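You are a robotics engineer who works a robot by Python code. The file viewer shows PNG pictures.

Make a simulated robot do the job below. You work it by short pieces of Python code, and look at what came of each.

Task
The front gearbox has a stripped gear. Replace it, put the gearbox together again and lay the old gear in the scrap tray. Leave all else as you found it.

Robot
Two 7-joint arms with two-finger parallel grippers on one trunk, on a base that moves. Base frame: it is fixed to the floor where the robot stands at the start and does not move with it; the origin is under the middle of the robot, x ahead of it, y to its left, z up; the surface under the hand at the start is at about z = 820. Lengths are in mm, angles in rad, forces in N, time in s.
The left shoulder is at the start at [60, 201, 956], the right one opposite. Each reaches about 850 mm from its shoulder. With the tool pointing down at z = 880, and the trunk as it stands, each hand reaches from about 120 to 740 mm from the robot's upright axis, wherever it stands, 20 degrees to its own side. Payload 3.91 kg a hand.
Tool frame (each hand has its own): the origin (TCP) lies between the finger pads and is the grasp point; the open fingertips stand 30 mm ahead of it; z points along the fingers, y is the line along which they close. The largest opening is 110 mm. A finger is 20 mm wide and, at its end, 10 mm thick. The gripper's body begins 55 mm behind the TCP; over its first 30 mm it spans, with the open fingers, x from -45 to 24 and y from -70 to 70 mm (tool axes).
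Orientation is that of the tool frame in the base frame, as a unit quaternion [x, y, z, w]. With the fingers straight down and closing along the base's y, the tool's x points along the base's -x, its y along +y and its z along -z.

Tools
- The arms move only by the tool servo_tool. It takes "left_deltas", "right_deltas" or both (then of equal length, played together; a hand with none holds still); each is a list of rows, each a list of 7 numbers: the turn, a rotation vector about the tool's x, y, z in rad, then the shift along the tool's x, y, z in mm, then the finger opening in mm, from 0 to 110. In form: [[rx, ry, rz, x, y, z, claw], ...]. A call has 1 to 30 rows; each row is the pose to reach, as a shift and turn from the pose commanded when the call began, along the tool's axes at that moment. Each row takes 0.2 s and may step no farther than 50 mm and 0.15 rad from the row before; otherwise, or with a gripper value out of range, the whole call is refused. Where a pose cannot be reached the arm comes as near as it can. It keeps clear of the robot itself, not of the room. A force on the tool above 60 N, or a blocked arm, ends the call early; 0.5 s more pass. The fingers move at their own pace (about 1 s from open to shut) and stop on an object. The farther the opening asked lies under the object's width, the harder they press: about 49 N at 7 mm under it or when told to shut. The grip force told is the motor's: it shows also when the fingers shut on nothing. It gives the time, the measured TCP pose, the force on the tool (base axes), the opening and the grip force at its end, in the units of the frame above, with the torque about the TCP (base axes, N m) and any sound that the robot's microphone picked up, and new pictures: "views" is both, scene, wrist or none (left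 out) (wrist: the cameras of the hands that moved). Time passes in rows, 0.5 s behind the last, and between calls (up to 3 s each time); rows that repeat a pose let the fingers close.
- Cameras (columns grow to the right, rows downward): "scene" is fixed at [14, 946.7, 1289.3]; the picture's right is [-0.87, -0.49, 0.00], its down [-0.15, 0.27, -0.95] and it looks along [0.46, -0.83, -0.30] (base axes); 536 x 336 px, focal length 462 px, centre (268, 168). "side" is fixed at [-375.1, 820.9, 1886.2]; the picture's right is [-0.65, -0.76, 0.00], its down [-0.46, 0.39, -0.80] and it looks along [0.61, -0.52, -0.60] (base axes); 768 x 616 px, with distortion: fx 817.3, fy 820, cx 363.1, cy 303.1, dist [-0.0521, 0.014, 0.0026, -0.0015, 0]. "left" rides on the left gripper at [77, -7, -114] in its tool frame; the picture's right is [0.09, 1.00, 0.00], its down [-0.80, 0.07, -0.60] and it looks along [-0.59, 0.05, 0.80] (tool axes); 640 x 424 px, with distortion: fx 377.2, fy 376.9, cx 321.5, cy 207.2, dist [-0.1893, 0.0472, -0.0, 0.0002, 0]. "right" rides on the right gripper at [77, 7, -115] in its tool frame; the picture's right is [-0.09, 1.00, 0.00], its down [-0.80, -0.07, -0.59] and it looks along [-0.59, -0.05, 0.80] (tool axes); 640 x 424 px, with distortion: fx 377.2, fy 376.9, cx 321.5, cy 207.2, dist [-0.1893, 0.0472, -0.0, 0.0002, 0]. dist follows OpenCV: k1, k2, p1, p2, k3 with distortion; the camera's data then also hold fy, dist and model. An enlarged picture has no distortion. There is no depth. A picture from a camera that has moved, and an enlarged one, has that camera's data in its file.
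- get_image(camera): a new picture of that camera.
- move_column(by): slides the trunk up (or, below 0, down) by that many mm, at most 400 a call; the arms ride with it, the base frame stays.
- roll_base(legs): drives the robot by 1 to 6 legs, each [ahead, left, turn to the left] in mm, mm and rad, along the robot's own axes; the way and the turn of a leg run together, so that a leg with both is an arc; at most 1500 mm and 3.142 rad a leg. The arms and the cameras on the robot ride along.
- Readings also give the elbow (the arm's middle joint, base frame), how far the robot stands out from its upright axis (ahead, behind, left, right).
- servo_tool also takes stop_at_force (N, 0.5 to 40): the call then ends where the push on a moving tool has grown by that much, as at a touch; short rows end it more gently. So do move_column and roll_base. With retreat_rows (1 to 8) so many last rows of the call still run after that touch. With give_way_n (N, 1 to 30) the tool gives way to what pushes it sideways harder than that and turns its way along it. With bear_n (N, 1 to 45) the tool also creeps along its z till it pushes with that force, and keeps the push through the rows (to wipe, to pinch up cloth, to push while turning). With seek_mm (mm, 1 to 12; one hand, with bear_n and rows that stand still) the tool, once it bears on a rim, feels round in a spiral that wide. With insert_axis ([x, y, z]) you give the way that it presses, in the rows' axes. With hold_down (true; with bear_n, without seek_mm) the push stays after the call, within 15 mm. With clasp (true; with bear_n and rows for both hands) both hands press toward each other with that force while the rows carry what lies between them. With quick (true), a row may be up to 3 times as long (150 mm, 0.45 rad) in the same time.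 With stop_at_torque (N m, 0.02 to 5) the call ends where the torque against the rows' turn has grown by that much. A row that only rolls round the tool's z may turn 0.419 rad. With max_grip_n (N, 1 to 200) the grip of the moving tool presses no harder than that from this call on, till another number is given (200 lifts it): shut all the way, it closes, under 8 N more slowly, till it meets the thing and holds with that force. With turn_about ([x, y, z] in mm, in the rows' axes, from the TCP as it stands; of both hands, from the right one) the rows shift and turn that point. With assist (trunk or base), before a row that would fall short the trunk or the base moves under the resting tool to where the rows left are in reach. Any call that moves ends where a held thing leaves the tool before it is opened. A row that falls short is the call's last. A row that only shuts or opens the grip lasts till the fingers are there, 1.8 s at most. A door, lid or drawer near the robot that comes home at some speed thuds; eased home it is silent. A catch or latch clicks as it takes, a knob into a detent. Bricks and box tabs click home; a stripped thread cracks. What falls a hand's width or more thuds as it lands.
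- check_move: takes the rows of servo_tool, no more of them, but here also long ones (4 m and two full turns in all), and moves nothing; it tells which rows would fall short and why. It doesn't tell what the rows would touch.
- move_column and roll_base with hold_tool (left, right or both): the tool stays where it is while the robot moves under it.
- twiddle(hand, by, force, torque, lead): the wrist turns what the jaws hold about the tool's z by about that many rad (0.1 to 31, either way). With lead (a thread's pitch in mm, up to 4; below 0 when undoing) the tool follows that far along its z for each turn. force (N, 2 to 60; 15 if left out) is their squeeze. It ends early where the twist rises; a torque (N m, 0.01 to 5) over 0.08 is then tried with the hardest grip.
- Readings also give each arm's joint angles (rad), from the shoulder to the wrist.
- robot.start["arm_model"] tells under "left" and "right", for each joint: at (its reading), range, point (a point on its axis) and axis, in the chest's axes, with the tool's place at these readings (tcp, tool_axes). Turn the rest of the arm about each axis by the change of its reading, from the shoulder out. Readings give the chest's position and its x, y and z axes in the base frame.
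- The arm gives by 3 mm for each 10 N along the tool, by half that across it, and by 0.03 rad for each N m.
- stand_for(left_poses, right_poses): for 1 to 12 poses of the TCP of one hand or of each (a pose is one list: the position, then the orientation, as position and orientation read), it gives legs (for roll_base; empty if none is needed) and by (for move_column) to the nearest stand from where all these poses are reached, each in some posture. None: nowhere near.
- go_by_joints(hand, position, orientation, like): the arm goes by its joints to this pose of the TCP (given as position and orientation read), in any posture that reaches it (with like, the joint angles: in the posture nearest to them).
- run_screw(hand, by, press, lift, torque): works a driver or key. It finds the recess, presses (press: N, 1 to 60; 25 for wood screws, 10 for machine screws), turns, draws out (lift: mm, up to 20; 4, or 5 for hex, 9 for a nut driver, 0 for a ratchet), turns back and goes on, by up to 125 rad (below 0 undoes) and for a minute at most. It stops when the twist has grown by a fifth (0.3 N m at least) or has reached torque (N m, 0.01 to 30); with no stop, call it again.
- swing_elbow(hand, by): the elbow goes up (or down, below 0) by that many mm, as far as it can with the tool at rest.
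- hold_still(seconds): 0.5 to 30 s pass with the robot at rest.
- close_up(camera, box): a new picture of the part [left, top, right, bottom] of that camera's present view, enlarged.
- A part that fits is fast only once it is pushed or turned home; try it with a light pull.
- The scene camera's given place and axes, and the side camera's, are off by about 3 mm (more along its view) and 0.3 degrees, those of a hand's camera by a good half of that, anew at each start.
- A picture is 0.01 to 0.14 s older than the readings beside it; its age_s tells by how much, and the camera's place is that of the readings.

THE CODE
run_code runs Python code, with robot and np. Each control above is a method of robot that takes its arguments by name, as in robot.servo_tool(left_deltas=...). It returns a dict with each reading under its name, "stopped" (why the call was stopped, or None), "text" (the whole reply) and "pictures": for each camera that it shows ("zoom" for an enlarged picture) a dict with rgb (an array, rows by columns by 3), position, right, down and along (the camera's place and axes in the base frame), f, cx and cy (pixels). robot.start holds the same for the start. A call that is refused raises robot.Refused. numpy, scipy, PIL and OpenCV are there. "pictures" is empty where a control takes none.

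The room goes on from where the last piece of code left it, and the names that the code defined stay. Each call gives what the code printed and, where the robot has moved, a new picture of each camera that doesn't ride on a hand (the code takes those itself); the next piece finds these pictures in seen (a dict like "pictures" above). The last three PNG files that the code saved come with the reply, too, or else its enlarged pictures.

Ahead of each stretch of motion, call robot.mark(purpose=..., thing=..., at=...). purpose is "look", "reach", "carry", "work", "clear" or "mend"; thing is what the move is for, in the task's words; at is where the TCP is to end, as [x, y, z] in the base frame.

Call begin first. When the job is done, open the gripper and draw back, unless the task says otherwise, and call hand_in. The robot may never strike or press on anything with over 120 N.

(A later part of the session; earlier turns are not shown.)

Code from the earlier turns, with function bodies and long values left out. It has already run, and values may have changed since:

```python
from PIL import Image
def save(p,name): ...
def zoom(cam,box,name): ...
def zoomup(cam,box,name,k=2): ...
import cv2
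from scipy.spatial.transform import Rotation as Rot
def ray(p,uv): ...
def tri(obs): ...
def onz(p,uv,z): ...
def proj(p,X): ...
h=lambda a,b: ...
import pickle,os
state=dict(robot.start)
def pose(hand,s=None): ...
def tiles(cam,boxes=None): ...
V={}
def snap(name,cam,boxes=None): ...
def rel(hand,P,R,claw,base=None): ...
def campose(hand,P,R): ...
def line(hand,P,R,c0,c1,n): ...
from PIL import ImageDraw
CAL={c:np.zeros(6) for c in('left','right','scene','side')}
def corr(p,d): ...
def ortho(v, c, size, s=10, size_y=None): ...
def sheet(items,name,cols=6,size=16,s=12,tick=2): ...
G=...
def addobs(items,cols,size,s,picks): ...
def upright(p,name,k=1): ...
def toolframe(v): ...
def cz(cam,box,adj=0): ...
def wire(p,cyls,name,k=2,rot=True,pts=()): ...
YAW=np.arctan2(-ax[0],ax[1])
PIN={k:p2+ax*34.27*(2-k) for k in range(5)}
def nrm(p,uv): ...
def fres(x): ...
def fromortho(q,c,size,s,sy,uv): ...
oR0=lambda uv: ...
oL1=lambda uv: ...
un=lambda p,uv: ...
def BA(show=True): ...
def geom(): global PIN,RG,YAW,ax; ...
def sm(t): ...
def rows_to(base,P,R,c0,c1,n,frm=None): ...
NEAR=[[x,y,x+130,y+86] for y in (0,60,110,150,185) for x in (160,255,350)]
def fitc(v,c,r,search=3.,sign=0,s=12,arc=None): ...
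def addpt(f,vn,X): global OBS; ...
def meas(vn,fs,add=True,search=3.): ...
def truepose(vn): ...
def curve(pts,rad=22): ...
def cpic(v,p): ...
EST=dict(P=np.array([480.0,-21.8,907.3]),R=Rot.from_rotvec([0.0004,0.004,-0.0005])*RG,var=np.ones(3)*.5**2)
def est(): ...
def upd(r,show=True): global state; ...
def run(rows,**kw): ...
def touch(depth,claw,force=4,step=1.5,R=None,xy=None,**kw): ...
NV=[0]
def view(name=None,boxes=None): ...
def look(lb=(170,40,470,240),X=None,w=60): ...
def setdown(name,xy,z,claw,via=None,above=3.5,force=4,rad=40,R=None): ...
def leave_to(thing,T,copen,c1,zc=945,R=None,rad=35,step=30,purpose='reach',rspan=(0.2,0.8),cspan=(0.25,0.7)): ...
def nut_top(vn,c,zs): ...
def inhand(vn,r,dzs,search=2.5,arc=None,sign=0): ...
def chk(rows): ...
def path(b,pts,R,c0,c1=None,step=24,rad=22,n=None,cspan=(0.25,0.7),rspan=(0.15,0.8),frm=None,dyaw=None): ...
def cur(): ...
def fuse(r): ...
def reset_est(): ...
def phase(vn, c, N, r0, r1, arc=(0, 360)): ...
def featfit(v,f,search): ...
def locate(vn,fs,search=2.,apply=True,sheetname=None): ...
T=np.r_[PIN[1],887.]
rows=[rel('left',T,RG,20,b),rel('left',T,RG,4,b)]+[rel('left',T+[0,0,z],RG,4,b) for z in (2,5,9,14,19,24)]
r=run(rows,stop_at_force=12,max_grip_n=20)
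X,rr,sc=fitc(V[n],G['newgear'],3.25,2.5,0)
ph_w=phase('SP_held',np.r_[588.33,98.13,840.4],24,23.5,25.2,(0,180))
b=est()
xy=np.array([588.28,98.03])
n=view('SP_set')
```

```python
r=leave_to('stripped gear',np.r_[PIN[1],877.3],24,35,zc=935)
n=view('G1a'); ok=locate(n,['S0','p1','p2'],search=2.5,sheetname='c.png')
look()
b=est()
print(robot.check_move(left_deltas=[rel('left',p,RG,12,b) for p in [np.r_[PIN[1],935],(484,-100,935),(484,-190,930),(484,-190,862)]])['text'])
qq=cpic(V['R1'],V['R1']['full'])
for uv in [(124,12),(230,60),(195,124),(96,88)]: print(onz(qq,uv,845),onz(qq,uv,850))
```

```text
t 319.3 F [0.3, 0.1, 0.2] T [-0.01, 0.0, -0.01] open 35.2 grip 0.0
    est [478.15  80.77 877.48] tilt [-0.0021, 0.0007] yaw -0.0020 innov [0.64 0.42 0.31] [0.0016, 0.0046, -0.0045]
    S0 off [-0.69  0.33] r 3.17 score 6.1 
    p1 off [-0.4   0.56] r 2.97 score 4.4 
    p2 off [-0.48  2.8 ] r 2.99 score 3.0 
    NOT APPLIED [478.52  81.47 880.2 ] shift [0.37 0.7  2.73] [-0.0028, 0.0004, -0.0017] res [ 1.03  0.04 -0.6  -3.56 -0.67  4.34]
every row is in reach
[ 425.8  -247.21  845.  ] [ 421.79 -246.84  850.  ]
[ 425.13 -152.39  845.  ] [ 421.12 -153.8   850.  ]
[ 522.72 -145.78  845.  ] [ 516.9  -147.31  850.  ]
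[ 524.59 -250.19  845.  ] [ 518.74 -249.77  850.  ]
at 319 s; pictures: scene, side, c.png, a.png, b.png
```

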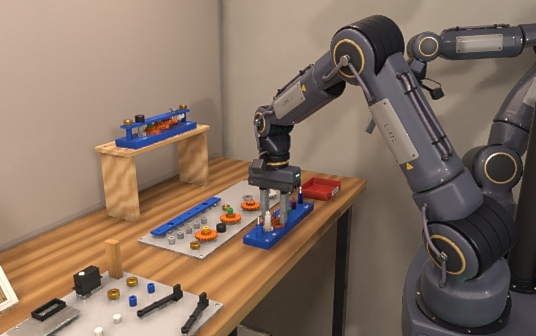

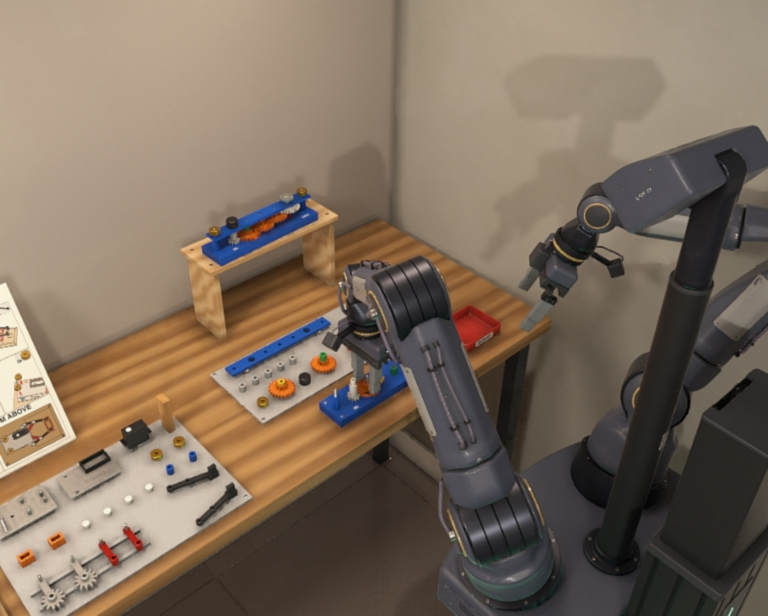

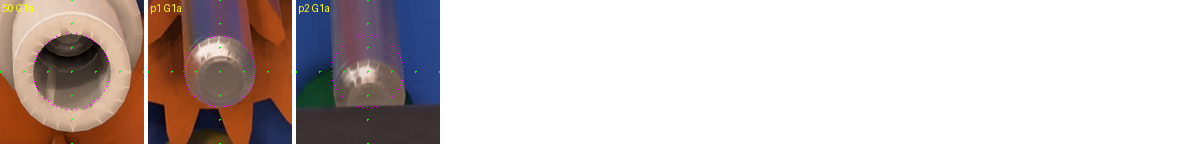

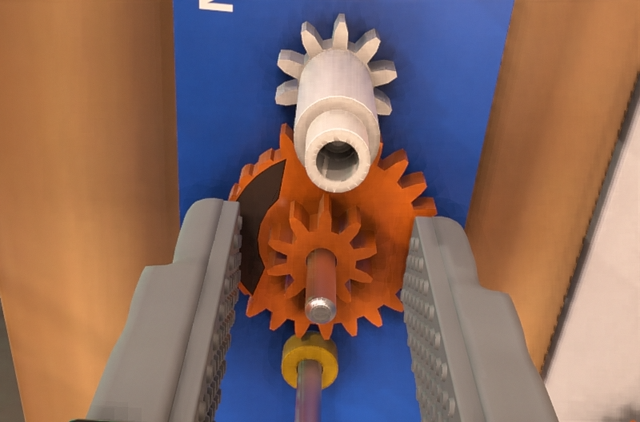

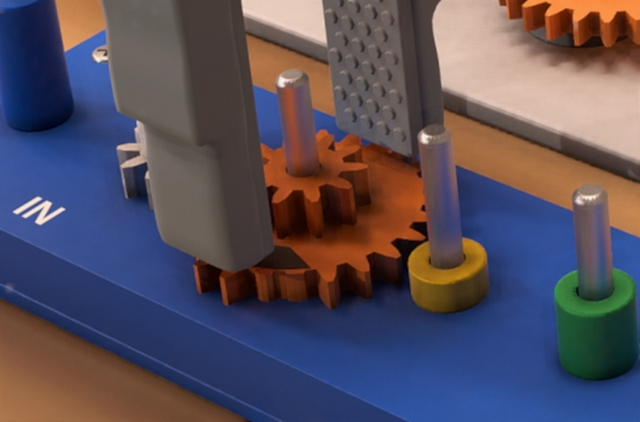

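```python
locate('G1a',['S0','p1'],search=2)
print('input pinion phase',phase('G1a',np.r_[PIN[0],846.7],10,9.5,11.3,(0,180)))
b=est(); T=np.r_[PIN[1],877.3]
robot.mark(purpose='carry',thing='stripped gear (to the scrap tray)',at=[481,-194,862])
rows=[rel('left',T,RG,29,b),rel('left',T,RG,12,b)]+[rel('left',T+[0,0,z],RG,12,b) for z in (2,5,9,14,19,24,29,34,39)]
r=run(rows,stop_at_force=12,max_grip_n=25)
assert r['stopped'] is None and 19<r['left_opening']<25
look(w=80,X=np.r_[PIN[1],868]); os.replace('b.png','c.png')
b=est()
rows=path(b,[b[0]+[0,0,22],(481,-194,938),(481,-194,868)],RG,12,rad=[20,40],step=34); chk(rows)
run(rows); print(state['left_elbow'])
r=touch(12,12,force=3.5)
look(lb=(100,0,540,290),w=130)
```

```text
S0 off [-0.69  0.33] r 3.17 score 6.1 
    p1 off [-0.4   0.56] r 2.97 score 4.4 
    located [478.66  80.6  877.97] shift [ 0.51 -0.17  0.5 ] [-0.0002, 0.0004, -0.0014] res [ 1.02 -0.18 -1.16  0.35]
input pinion phase 17.516661984212863
t 322.7 F [0.8, -0.2, -0.7] T [0.02, 0.03, -0.02] open 21.7 grip 22.7
    est [477.78  80.65 916.1 ] tilt [-0.0007, 0.0025] yaw -0.0021 innov [-1.54  0.13 -0.51] [0.0056, 0.0015, -0.0047]
max step 30.319470610266542 0.0003791050074629685 17
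every row is in reach
t 327.0 F [-0.1, -0.2, -0.2] T [-0.02, 0.02, -0.01] open 21.7 grip 22.1
    est [ 480.9  -193.56  868.  ] tilt [0.0004, 0.0001] yaw -0.0015 innov [-0.19  0.78 -0.01] [0.0001, -0.001, -0.0034]
[278.5, 34.4, 1154.8]
t 328.7 F [-0.8, 0.4, 0.6] T [0.0, 0.01, 0.04] open 21.7 grip 22.1
    STOP stopped in row 6 (left hand): the force on the tool changed by as much as was asked; the commanded pose now lies on the row's line, as far along as the tool got
    est [ 481.08 -193.02  864.18] tilt [0.0008, -0.0003] yaw -0.0025 innov [0.47 1.44 8.22] [-0.0008, -0.0008, -0.0021]
at 329 s; pictures: scene, side, c.png, a.png, b.png
```

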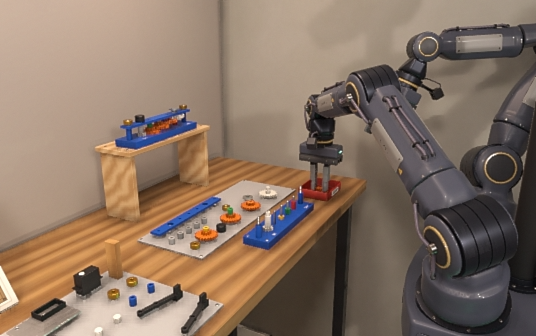

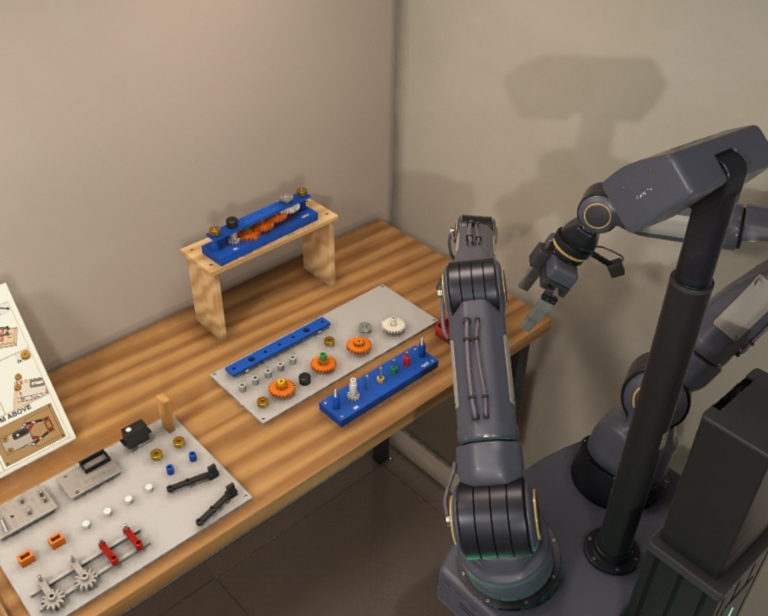

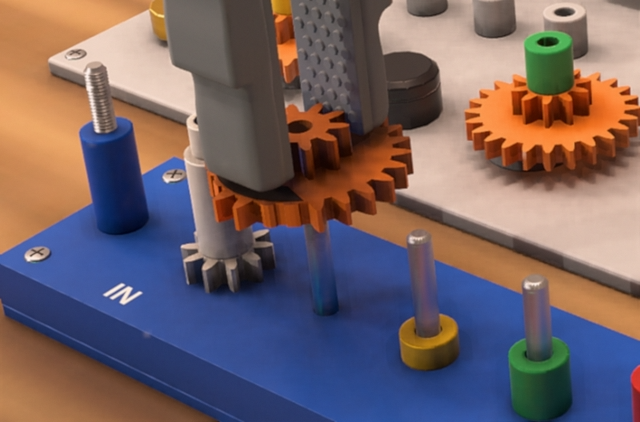

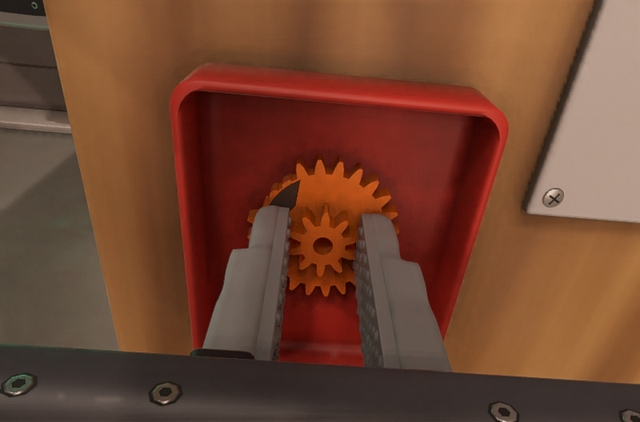

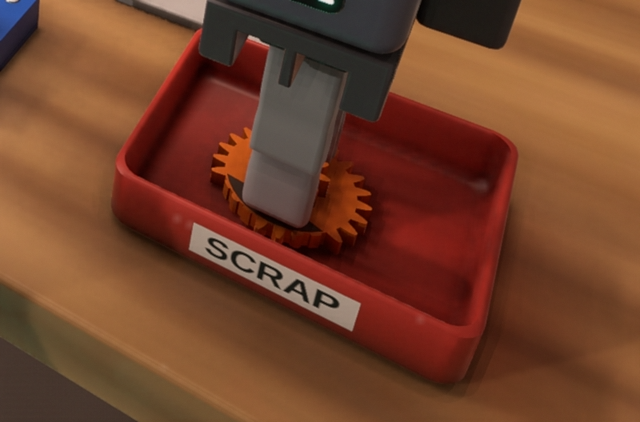

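```python
Rz=lambda deg: Rot.from_euler('z',deg,degrees=True)*RG
r=leave_to('new gear',(588.3,98.1,872.2),33,35,zc=930,R=Rz(-20.1),step=34)
n=view('NGa')
Image.fromarray(ortho(V[n],(588.3,98.1,848.4),60,12)).save('c.png')
print(fitc(V[n],(588.3,98.1,862.4),3.25,2.5,0),fitc(V[n],(588.3,98.1,862.4),6.8,2.5,0,arc=(150,350)))
look(lb=(220,100,430,240),w=60,X=np.array([588,98,855]))
```

```text
t 333.5 F [-0.3, -0.6, 0.0] T [-0.05, 0.0, -0.01] open 34.8 grip 0.1
    est [587.61  98.19 871.59] tilt [-0.0016, -0.0014] yaw -0.3475 innov [-1.11  0.14 -0.88] [-0.003, 0.0036, 0.0074]
(array([589.45,  97.51, 862.4 ]), np.float64(3.226679090428073), np.float64(3.403798271763744)) (array([589.45,  97.49, 862.4 ]), np.float64(6.97824199993066), np.float64(4.758605418564758))
at 334 s; pictures: scene, side, c.png, a.png, b.png
```

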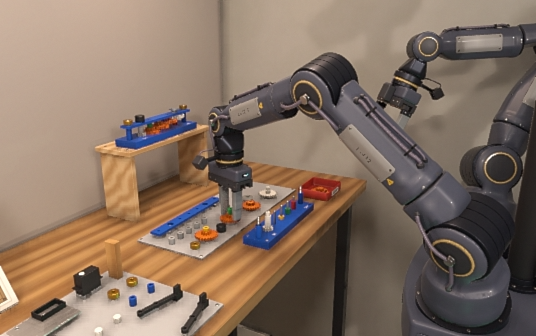

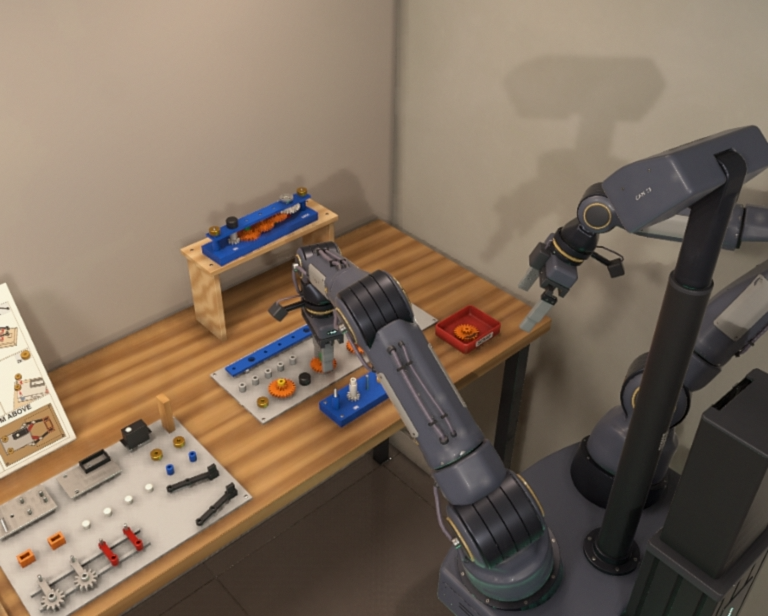

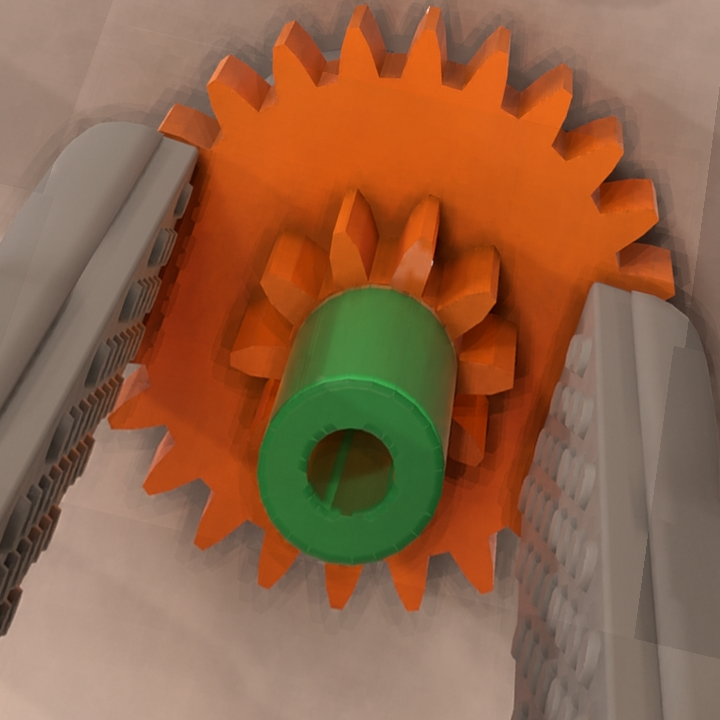

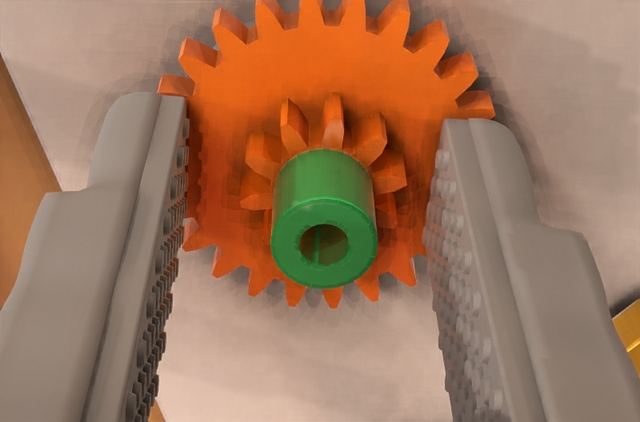

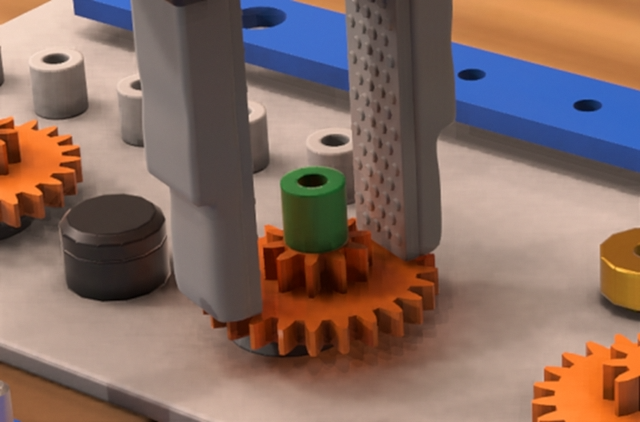

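```python
EST['P']=EST['P']-np.array([589.45-588.3,97.5-98.1,0]); EST['var'][:2]=.3**2
b=est(); T=np.array([588.3,98.1,872.1]); R1_=Rz(-20.1)
robot.mark(purpose='carry',thing='new gear with the green spacer (onto the first pin)',at=np.r_[PIN[1],877.5].tolist())
r=run([rel('left',T,R1_,29,b)]*2+[rel('left',T,R1_,12,b)]+[rel('left',T+[0,0,z],R1_,12,b) for z in (1.5,5)],max_grip_n=25)
assert 19<r['left_opening']<25
b=est()
run(path(b,[b[0]+[0,0,55],np.r_[PIN[1],932],np.r_[PIN[1],925]],Rz(-3.0),12,rad=[30,6],step=18))
n=view('NG_hover',NEAR+[[255,0,385,60]])
inhand(n,3.25,[9.7]); inhand(n,6.9,[9.7],arc=(170,370))
locate(n,['S0','scrIN','scrIN2','nutIN'],search=2.5,sheetname='c.png')
look(lb=(200,20,440,240),w=80,X=np.r_[PIN[1],875])
```

```text
t 335.5 F [1.1, -0.3, 0.2] T [0.02, 0.02, 0.01] open 21.7 grip 24.0
    est [588.34  97.95 877.26] tilt [-0.0, 0.0015] yaw -0.3512 innov [ 0.2  -0.76  0.37] [0.0033, 0.0, -0.0009]
t 338.7 F [0.2, 0.2, 0.3] T [-0.01, 0.02, -0.04] open 21.7 grip 24.1
    est [478.36  80.21 924.96] tilt [-0.0019, 0.0003] yaw -0.0535 innov [ 1.25 -1.22 -0.1 ] [0.0007, 0.0041, -0.0025]
   dz 9.7 tool xy [0.3  0.18] r 3.23 sc 3.1
   dz 9.7 tool xy [0.26 0.16] r 6.96 sc 4.1
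    S0 off [-0.62 -0.12] r 3.20 score 6.1 
    scrIN off [-2.5  2.5] r 3.17 score -0.0 REJECTED
    scrIN2 off [-2.5  2.5] r 3.17 score -0.0 REJECTED
    nutIN off [-2.5  2.5] r 1.95 score -0.0 REJECTED
    located [478.94  80.32 924.94] shift [ 0.58  0.11 -0.02] [0.0, -0.0002, -0.0002] res [ 0.16 -0.02]
at 339 s; pictures: scene, side, c.png, a.png, b.png
```

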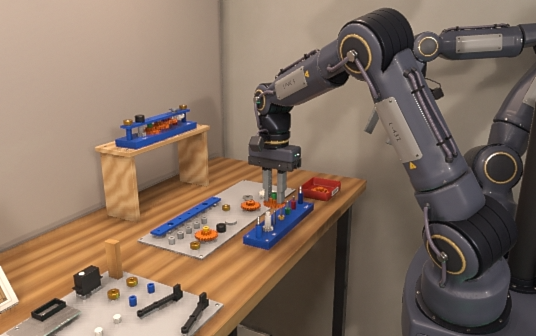

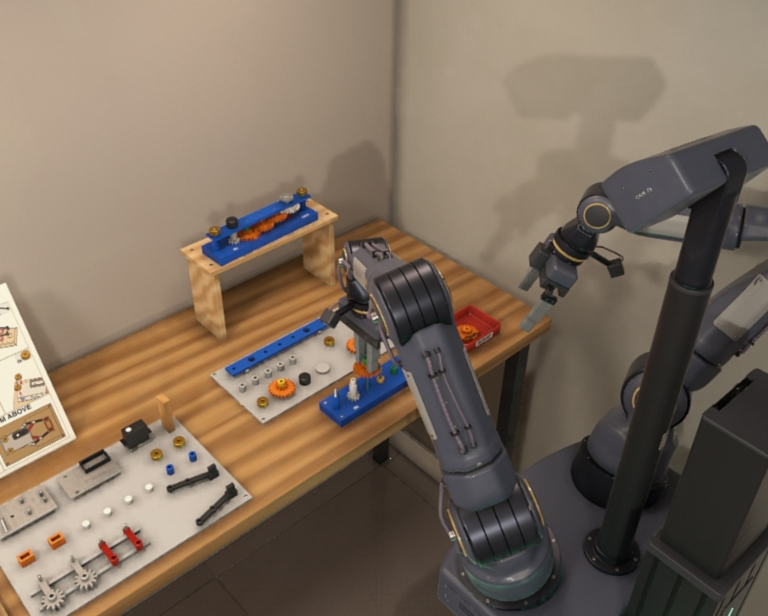

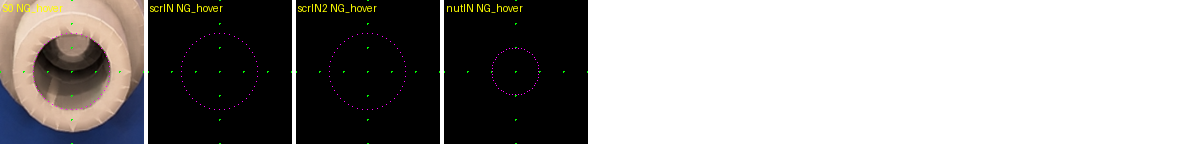

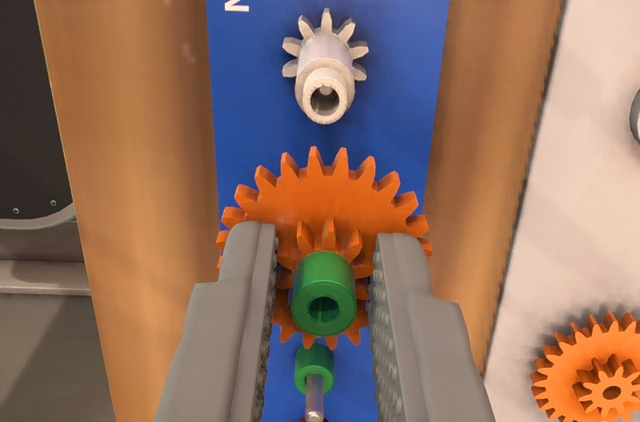

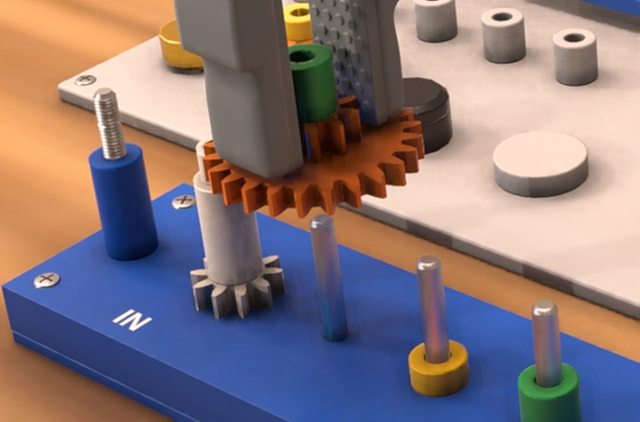

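```python
locate('NG_hover',['S0','p3'],search=2)
def rview(pts,half=22):
    full=robot.get_image(camera='right')['pictures']['right']; q=corr(full,CAL['right']+V['R1']['adj']); bx=[]
    for X in pts:
        u=proj(q,X)[0]; bx.append([int(u[0]-53),int(u[1]-35),int(u[0]+54),int(u[1]+35)])
    v=dict(cam='right',full=full,tiles=tiles('right',bx),adj=V['R1']['adj'].copy()); NV[0]+=1; name='R%d'%(NV[0]+10); V[name]=v; return name
def rreg(vn,fs):
    # shift the right camera's picture so that known features fit (turn only)
    v=V[vn]; e=[]
    for it in range(2):
        e=[]
        for f in fs:
            X,rr,sc=featfit(v,f,3.5 if it==0 else 1.0); q=cpic(v,v['full'])
            n_=lambda Y:np.array([(Y-q['position'])@q['right'],(Y-q['position'])@q['down']])/((Y-q['position'])@q['along'])
            e.append(n_(X)-n_(np.array(G[f])))
            if it: print('    R',f,(X-G[f])[:2],'r %.2f sc %.1f'%(rr,sc))
        m=np.median(e,0); v['adj']=v['adj']+np.r_[m[1],-m[0],0,0,0,0]
def stereo(vl,vr,c,r,search=2.,arcs=(None,None),sheetname=None):
    a,ra,sa=fitc(V[vl],c,r,search,0,arc=arcs[0]); b_,rb,sb=fitc(V[vr],c,r,search,0,arc=arcs[1])
    ql,qr=cpic(V[vl],V[vl]['full']),cpic(V[vr],V[vr]['full'])
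    if sheetname: sheet([('',vl,a,[ra]),('',vr,b_,[rb])],sheetname,cols=2,size=2*r+10,s=12)
    X,res=tri([(ql,proj(ql,a)[0]),(qr,proj(qr,b_)[0])]); print('    stereo',X,res,'r %.2f %.2f sc %.1f %.1f'%(ra,rb,sa,sb)); return X
P,R=est(); c=P+R.apply([0,0,9.7])
vr=rview([c,G['p1'],G['p3'],G['nutIN']]); rreg(vr,['p1','p2','p3','nutIN'])
X=stereo('NG_hover',vr,c,3.25,sheetname='a.png'); print('in hand',R.inv().apply(X-P),'off pin',X[:2]-PIN[1])
cw=np.r_[X[:2],X[2]-22]
print('wheel',phase('NG_hover',cw,24,23.3,25,(20,160)),'input',phase('NG_hover',np.r_[PIN[0],846.7],10,9.5,11.3,(0,180)))
Image.fromarray(ortho(V['NG_hover'],cw,60,10)).save('b.png'); Image.fromarray(ortho(V['NG_hover'],np.r_[PIN[0],846.7],36,14)).save('c.png')
```

```text
S0 off [-0.02 -0.  ] r 3.20 score 6.1 
    p3 off [0.38 0.54] r 2.99 score 5.4 
    located [478.83  80.45 925.46] shift [-0.11  0.12  0.53] [-0.0006, 0.0002, -0.0017] res [ 0.56 -0.26 -0.86  0.47]
    R p1 [0.84 0.91] r 2.53 sc 2.5
    R p2 [-0.51 -0.88] r 2.82 sc 2.3
    R p3 [-0.4  -0.66] r 2.77 sc 2.5
    R nutIN [0.27 0.9 ] r 2.04 sc 3.1
    stereo [478.98  81.33 916.69] [0.0, 0.0] r 3.23 3.08 sc 3.1 3.4
in hand [0.89 0.13 8.77] off pin [1.05 0.7 ]
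wheel -7.273927600674694 input 17.550428621427244
at 339 s; pictures: a.png, b.png, c.png
```

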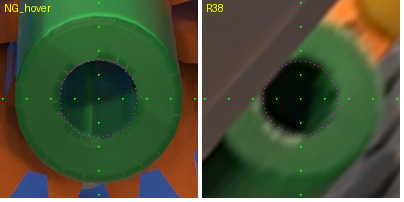

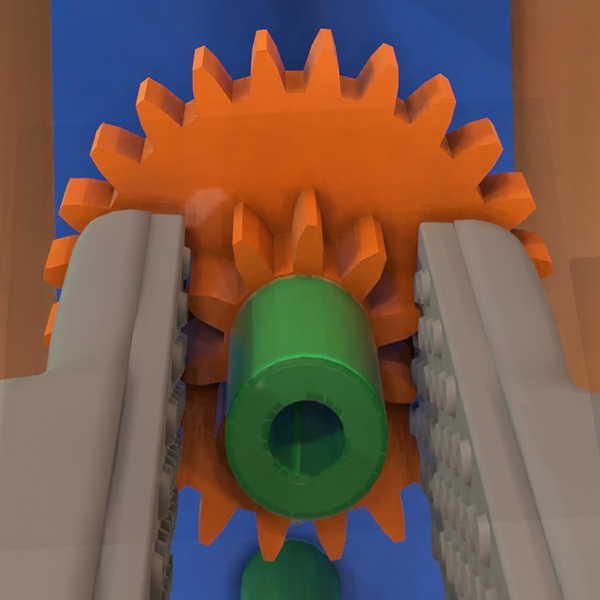

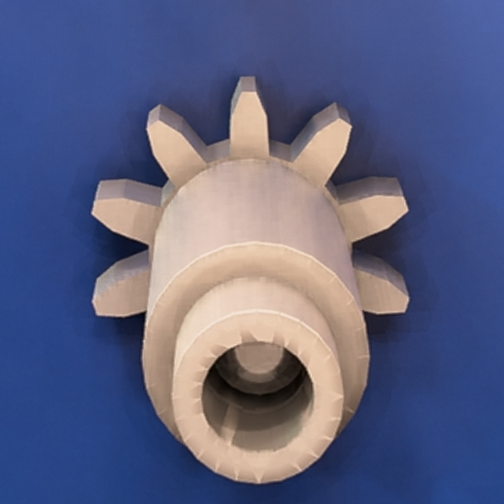

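```python
def insert(xy,zs,claw,R=None,force=8):
    b=est(); R=R or b[1]
    return run([rel('left',np.r_[xy,z],R,claw,b) for z in zs],stop_at_force=force)
Rn_=Rz(np.degrees((EST['R']*RG.inv()).as_rotvec()[2]))
xy=PIN[1]-Rn_.apply([0.55,0.15,0])[:2]
robot.mark(purpose='carry',thing='new gear (down its pin, into mesh)',at=np.r_[xy,877].tolist())
r=insert(xy,[922,918,915,912.5,910,907,903,900,898,896,893,889,886,884,882,880,878,876.5,875],12,R=Rn_)
n=view('NG_in'); locate(n,['S0','p1'],search=2)
look(lb=(200,40,440,240),w=70,X=np.r_[PIN[1],855])
```

```text
t 342.8 F [-0.5, 1.3, 4.0] T [0.05, 0.13, -0.02] open 21.7 grip 23.8
    est [477.74  79.95 875.31] tilt [-0.0016, 0.0009] yaw -0.0562 innov [-0.15 -0.82  0.86] [0.0019, 0.0035, -0.0018]
    S0 off [-0.16  0.58] r 3.14 score 6.4 
    p1 off [0.   0.93] r 2.96 score 5.5 
    located [477.8   79.6  876.03] shift [ 0.06 -0.34  0.73] [-0.0004, 0.0002, -0.0008] res [ 0.58 -0.38 -0.73  0.66]
at 343 s; pictures: scene, side, a.png, b.png
```

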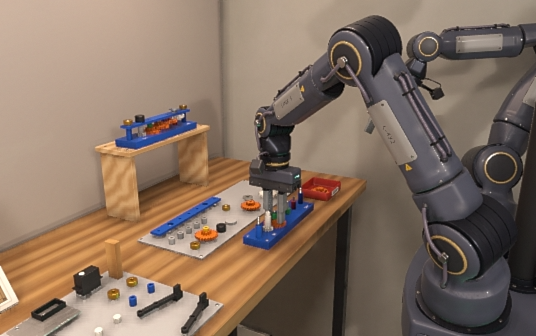

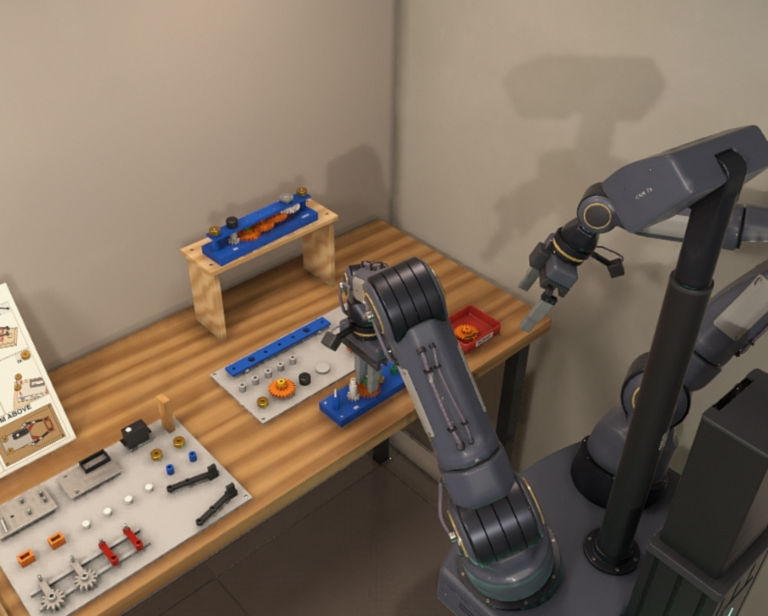

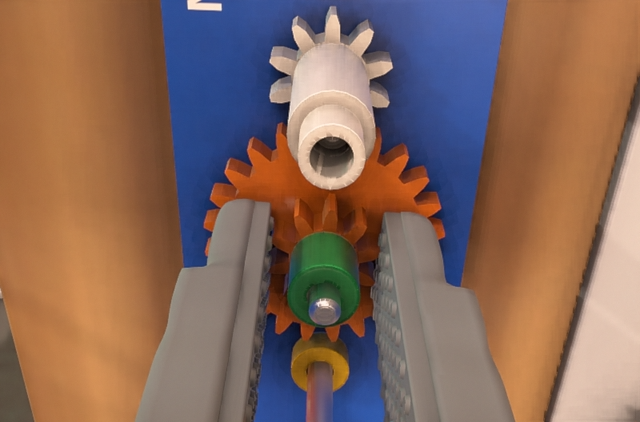

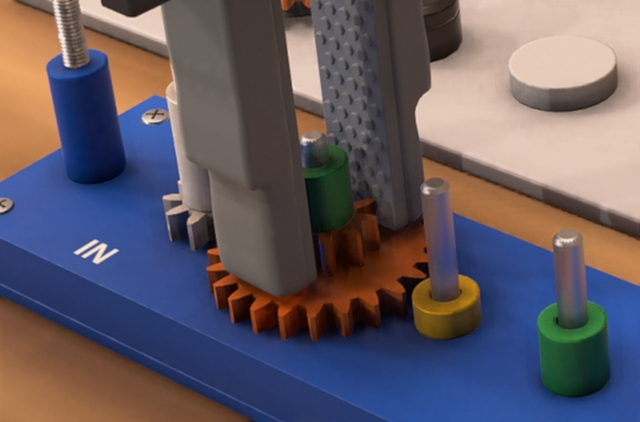

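```python
EST['P'][2]-=1.1; EST['P'][1]+=0.2
r=leave_to('second orange gear with its spacer',(584.2,200.4,863.8),33,62,zc=935,cspan=(0.3,0.7))
n=view('G2b')
X,rr,sc=fitc(V[n],(584.2,200.4,855.4),3.25,2.5,0); print(X,rr,sc,fitc(V[n],(584.2,200.4,855.4),6.9,2.5,0,arc=(170,370)))
print(phase(n,np.r_[X[:2],840.4],24,23.5,25.2,(180,360)))
look(w=70,X=np.array([584,200,850]))
```

```text
t 347.0 F [-0.2, -0.4, -0.1] T [0.02, -0.02, 0.0] open 61.7 grip 0.1
    est [584.47 200.71 863.62] tilt [-0.0004, 0.0001] yaw 0.0008 innov [ 0.82  0.83 -0.37] [0.0002, 0.0009, 0.0019]
[585.33 200.54 855.4 ] 3.176461885365368 4.567892653693317 (array([585.35, 200.4 , 855.4 ]), np.float64(6.904417507656796), np.float64(5.5860812572864))
-2.12585755446919
at 347 s; pictures: scene, side, a.png, b.png
```

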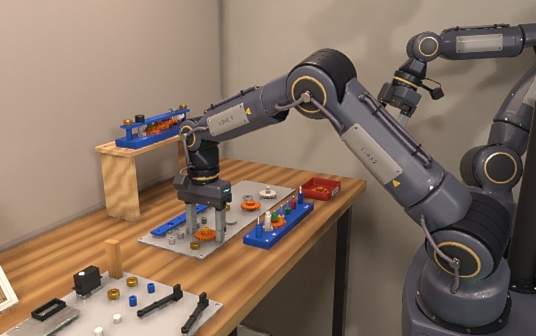

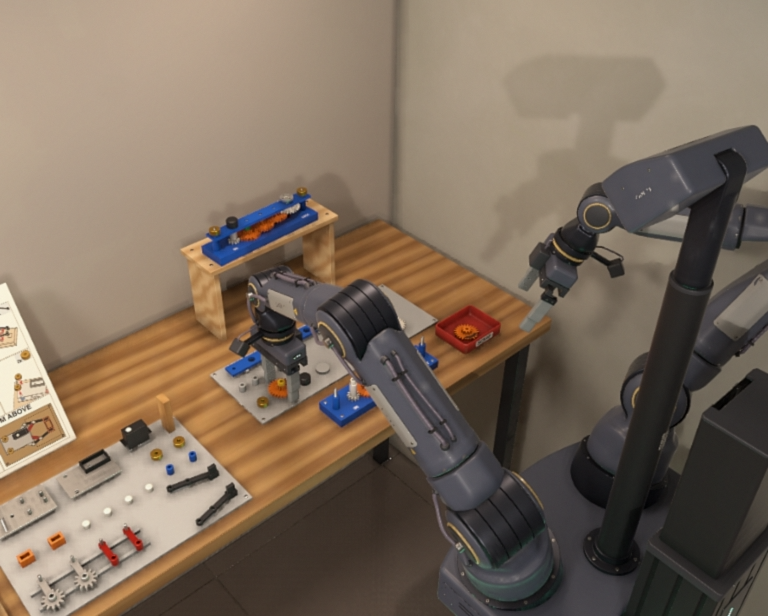

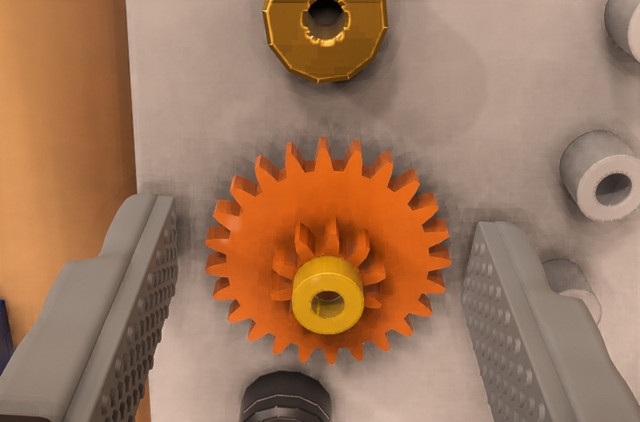

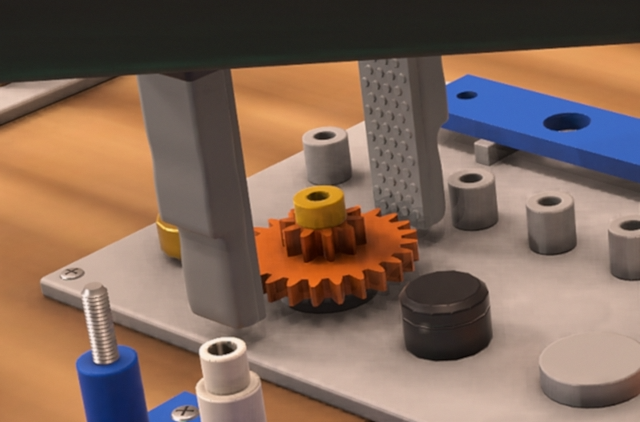

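```python
def phase(vn,c,N,r0,r1,arc=(0,360),mode='orange'):
    s=12; size=2*r1+4; im=ortho(V[vn],c,size,s).astype(np.float32); m=(im.shape[0]-1)/2
    a=np.radians(np.arange(arc[0],arc[1],.25)); rr=np.linspace(r0,r1,8)[:,None]
    pol=cv2.remap(im,(m+rr*s*np.cos(a+YAW)).astype(np.float32),(m-rr*s*np.sin(a+YAW)).astype(np.float32),cv2.INTER_LINEAR).mean(0)
    g=pol[:,0]-pol[:,2] if mode=='orange' else pol.mean(-1); return np.degrees(np.angle(((g-g.mean())*np.exp(1j*N*a)).sum()))/N%(360/N)
print(phase('G2b',(585.35,200.5,840.4),24,23.5,25.2,(225,315)),phase('G2b',(585.35,200.5,840.4),24,23.5,25.2,(45,135)))
b=est(); T=np.array([585.35,200.6,863.7])
robot.mark(purpose='carry',thing='second orange gear with its spacer (onto its pin)',at=np.r_[PIN[2],876].tolist())
r=run([rel('left',T,RG,57,b)]*2+[rel('left',T,RG,40,b)]+[rel('left',T+[0,0,z],RG,40,b) for z in (1.5,5)],max_grip_n=30)
assert 48<r['left_opening']<53
b=est()
run(path(b,[b[0]+[0,0,57],np.r_[PIN[2],926],np.r_[PIN[2],912.5]],Rz(1.25),40,rad=[32,12],step=20))
n=view('G2_hover')
locate(n,['p1','p4'],search=2.5,sheetname='c.png'); t=inhand(n,3.25,[8.3]); inhand(n,6.9,[8.3],arc=(170,370))
P,R=est(); c=P+R.apply(t[0])
print('wheel',phase(n,c-[0,0,15],24,23.3,25,(195,345)),phase(n,c-[0,0,15],24,23.3,25,(15,165)),'pinion 1',phase(n,np.r_[PIN[1],853.7],10,9.5,11.3,(0,360)))
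look(w=80,X=np.r_[PIN[2],875])
```

```text
7.254812267466551 7.718559834404943
t 349.6 F [0.1, 0.0, -0.5] T [-0.04, 0.0, 0.02] open 49.9 grip 27.8
    est [584.86 200.55 868.43] tilt [0.0018, -0.0001] yaw 0.0013 innov [-1.85 -0.15 -0.76] [-0.0002, -0.004, 0.0029]
t 354.0 F [-0.1, 0.5, -0.4] T [-0.01, 0.01, -0.01] open 49.9 grip 28.3
    est [478.96  46.14 911.73] tilt [-0.0011, -0.0014] yaw 0.0212 innov [ 0.71 -0.61 -1.57] [-0.0032, 0.0024, -0.0015]
    p1 off [-0.34 -0.24] r 2.97 score 5.1 
    p4 off [-0.48  3.83] r 2.96 score 3.5 
    NOT APPLIED [479.09  47.35 915.74] shift [0.13 1.21 4.01] [-0.0037, -0.0001, 0.0001] res [ 0.25 -2.09 -0.24  3.5 ]
   dz 8.3 tool xy [-0.93  0.38] r 3.22 sc 5.2
   dz 8.3 tool xy [-1.05  0.37] r 6.97 sc 5.4
wheel 7.916971750719134 9.534413327378232 pinion 1 12.50883179448084
at 354 s; pictures: scene, side, c.png, a.png, b.png
```

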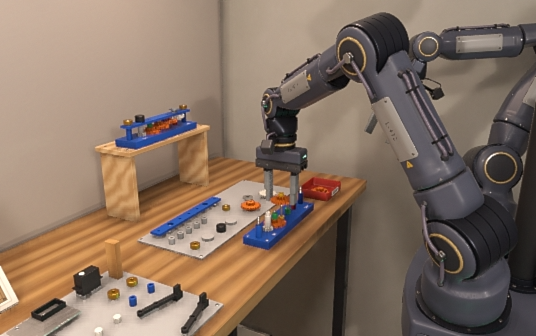

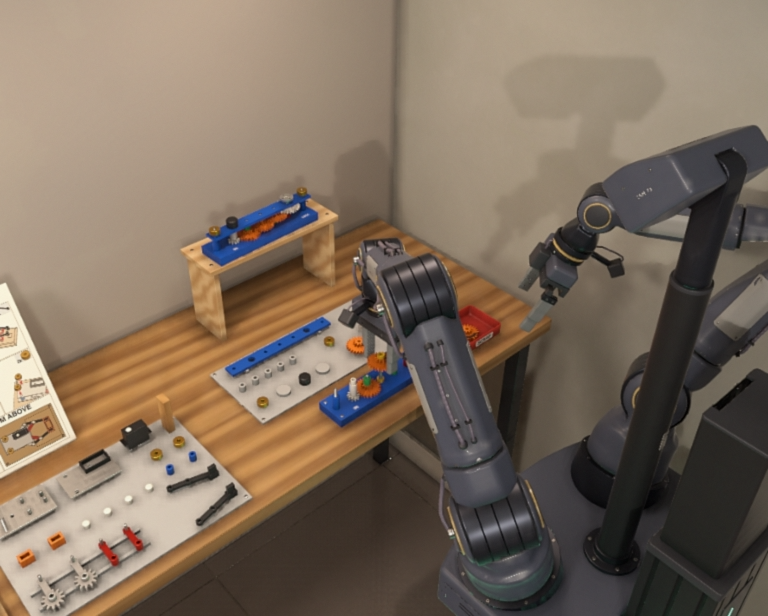

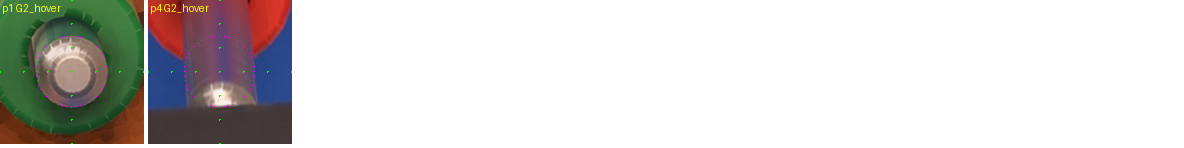

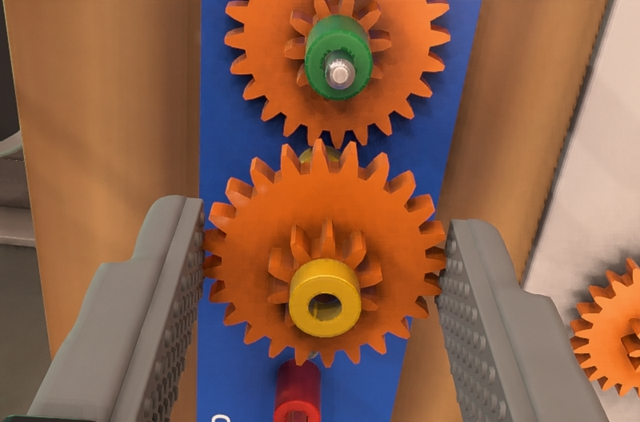

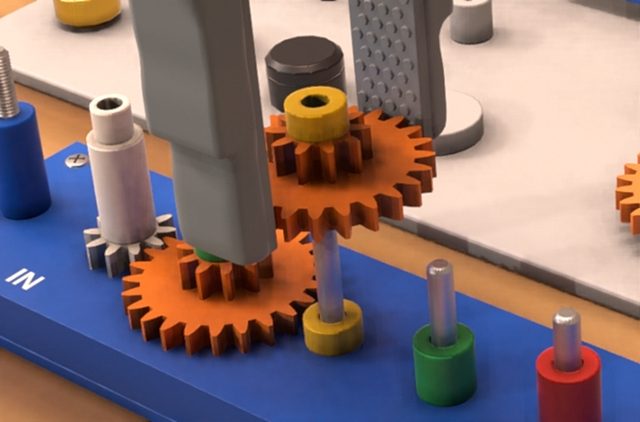

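```python
locate('G2_hover',['p1'],search=2)
def spokes(vn,c,N,ph,r0,r1,size,s=12):
    im=Image.fromarray(ortho(V[vn],c,size,s)); d=ImageDraw.Draw(im); m=(size*s-1)/2
    for k in range(N):
        a=np.radians(ph+k*360/N)+YAW; d.line([m+r0*s*np.cos(a),m-r0*s*np.sin(a),m+r1*s*np.cos(a),m-r1*s*np.sin(a)],fill=(0,255,255))
    return im
def side_by_side(ims,name):
    S=Image.new('RGB',(sum(i.width for i in ims),max(i.height for i in ims)));x=0
    for i in ims: S.paste(i,(x,0));x+=i.width
    S.save(name)
P,R=est(); c=P+R.apply([-.75,0.05,23.3])
side_by_side([spokes('G2_hover',np.r_[PIN[1],853.3],10,15.2,8,12,32,20),spokes('G2_hover',c,24,8.75,22,25.8,56,12)],'a.png')
```

```text
p1 off [-0.34 -0.24] r 2.97 score 5.1 
    located [479.28  46.35 911.69] shift [ 0.32  0.22 -0.04] [0.0001, -0.0001, -0.0001] res [ 0.09 -0.04]
at 354 s; pictures: a.png
```

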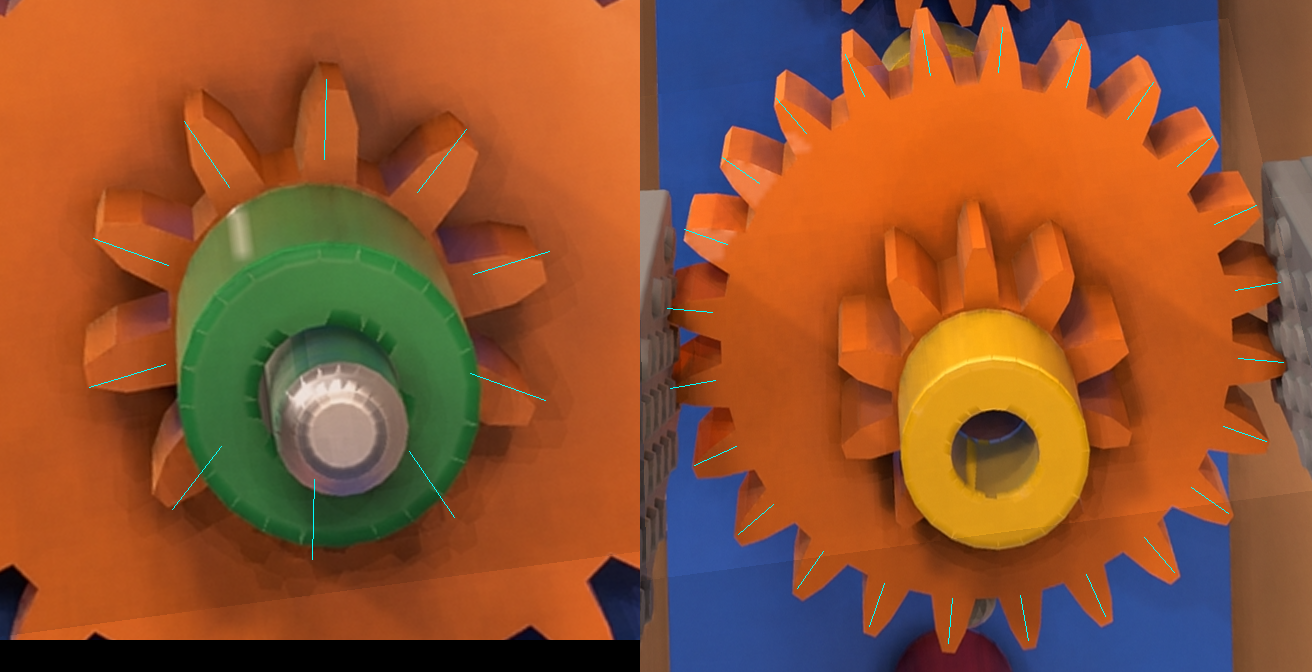

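```python
Rn_=Rz(1.7); xy=PIN[2]-Rn_.apply([-.75,0.1,0])[:2]
robot.mark(purpose='carry',thing='second orange gear (down its pin, into mesh)',at=np.r_[xy,876].tolist())
r=insert(xy,[910,907,904.5,902.5,900,897,894,891.5,889.5,887,884.5,882.5,880.5,878.5,876.5,874.5],40,R=Rn_)
n=view('G2_in'); locate(n,['p1','p2'],search=2)
look(lb=(200,40,440,240),w=70,X=np.r_[PIN[2],858])
```

```text
t 357.4 F [0.4, -1.5, -0.6] T [0.0, 0.01, -0.04] open 49.9 grip 28.2
    est [478.44  47.02 874.97] tilt [-0.0007, -0.0001] yaw 0.0311 innov [-0.4  -0.83  0.87] [-0.0002, 0.0015, 0.0032]
    p1 off [0.15 0.52] r 2.94 score 5.3 
    p2 off [0.07 1.  ] r 2.95 score 4.4 
    located [478.25  46.78 875.91] shift [-0.19 -0.24  0.94] [-0.0003, -0.0, 0.0003] res [-0.14 -0.64  0.11  0.93]
at 357 s; pictures: scene, side, a.png, b.png
```

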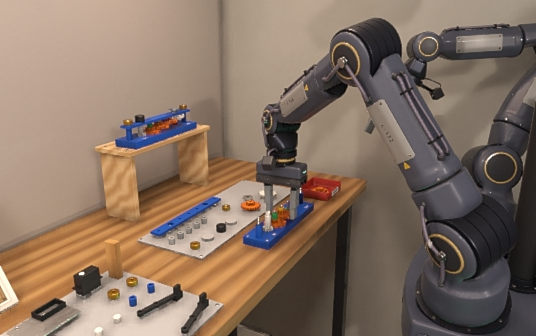

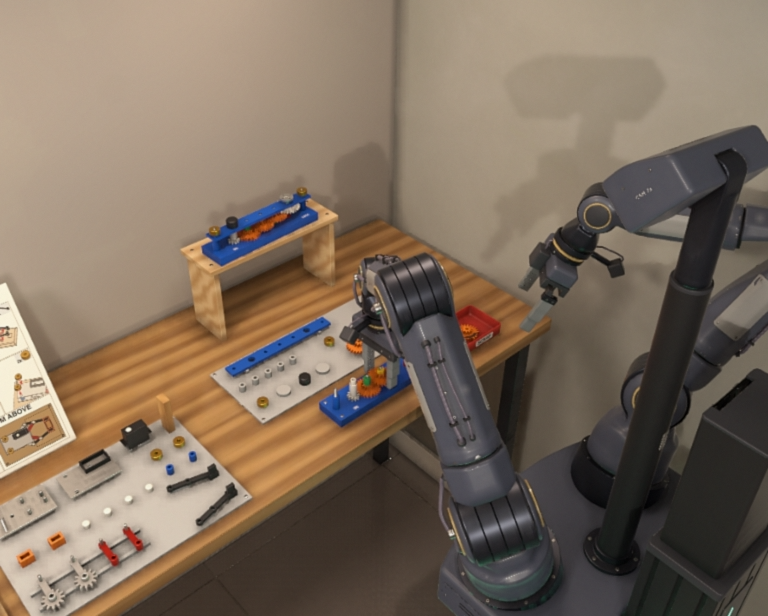

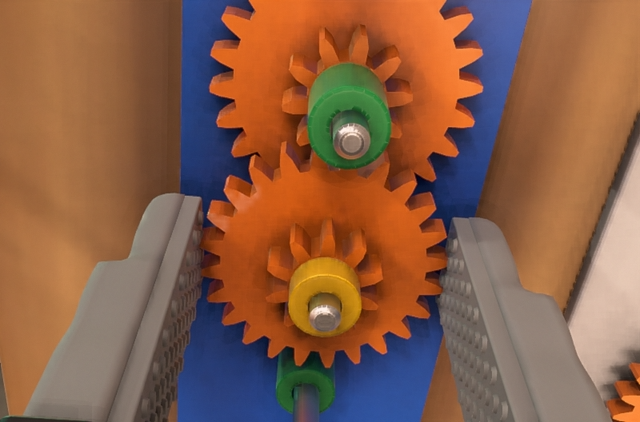

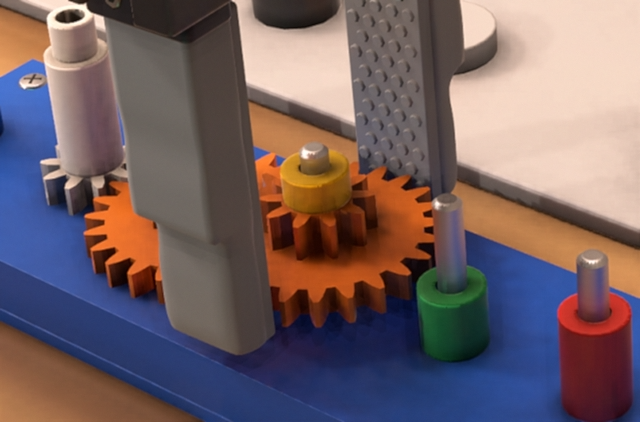

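```python
r=leave_to('third orange gear',(587,9,863.8),60,62,zc=935)
n=view('G3b')
X,rr,sc=fitc(V[n],(587,9,848.4),3.25,2.5,0); print(X,rr,sc)
print(phase(n,np.r_[X[:2],840.4],24,23.5,25.2,(225,315)),phase(n,np.r_[X[:2],840.4],24,23.5,25.2,(45,135)))
look(w=110,X=np.array([500,45,855]))
```

```text
t 360.9 F [0.2, 0.1, -0.5] T [0.01, -0.01, -0.03] open 61.9 grip 0.1
    est [586.97   8.75 863.12] tilt [0.0026, 0.0024] yaw 0.0006 innov [-0.14 -0.86 -1.56] [0.0053, -0.0057, 0.0013]
[586.52   8.01 848.4 ] 3.2765136813087197 4.8034968695946
7.362347134761666 7.908927930686055
at 361 s; pictures: scene, side, a.png, b.png
```

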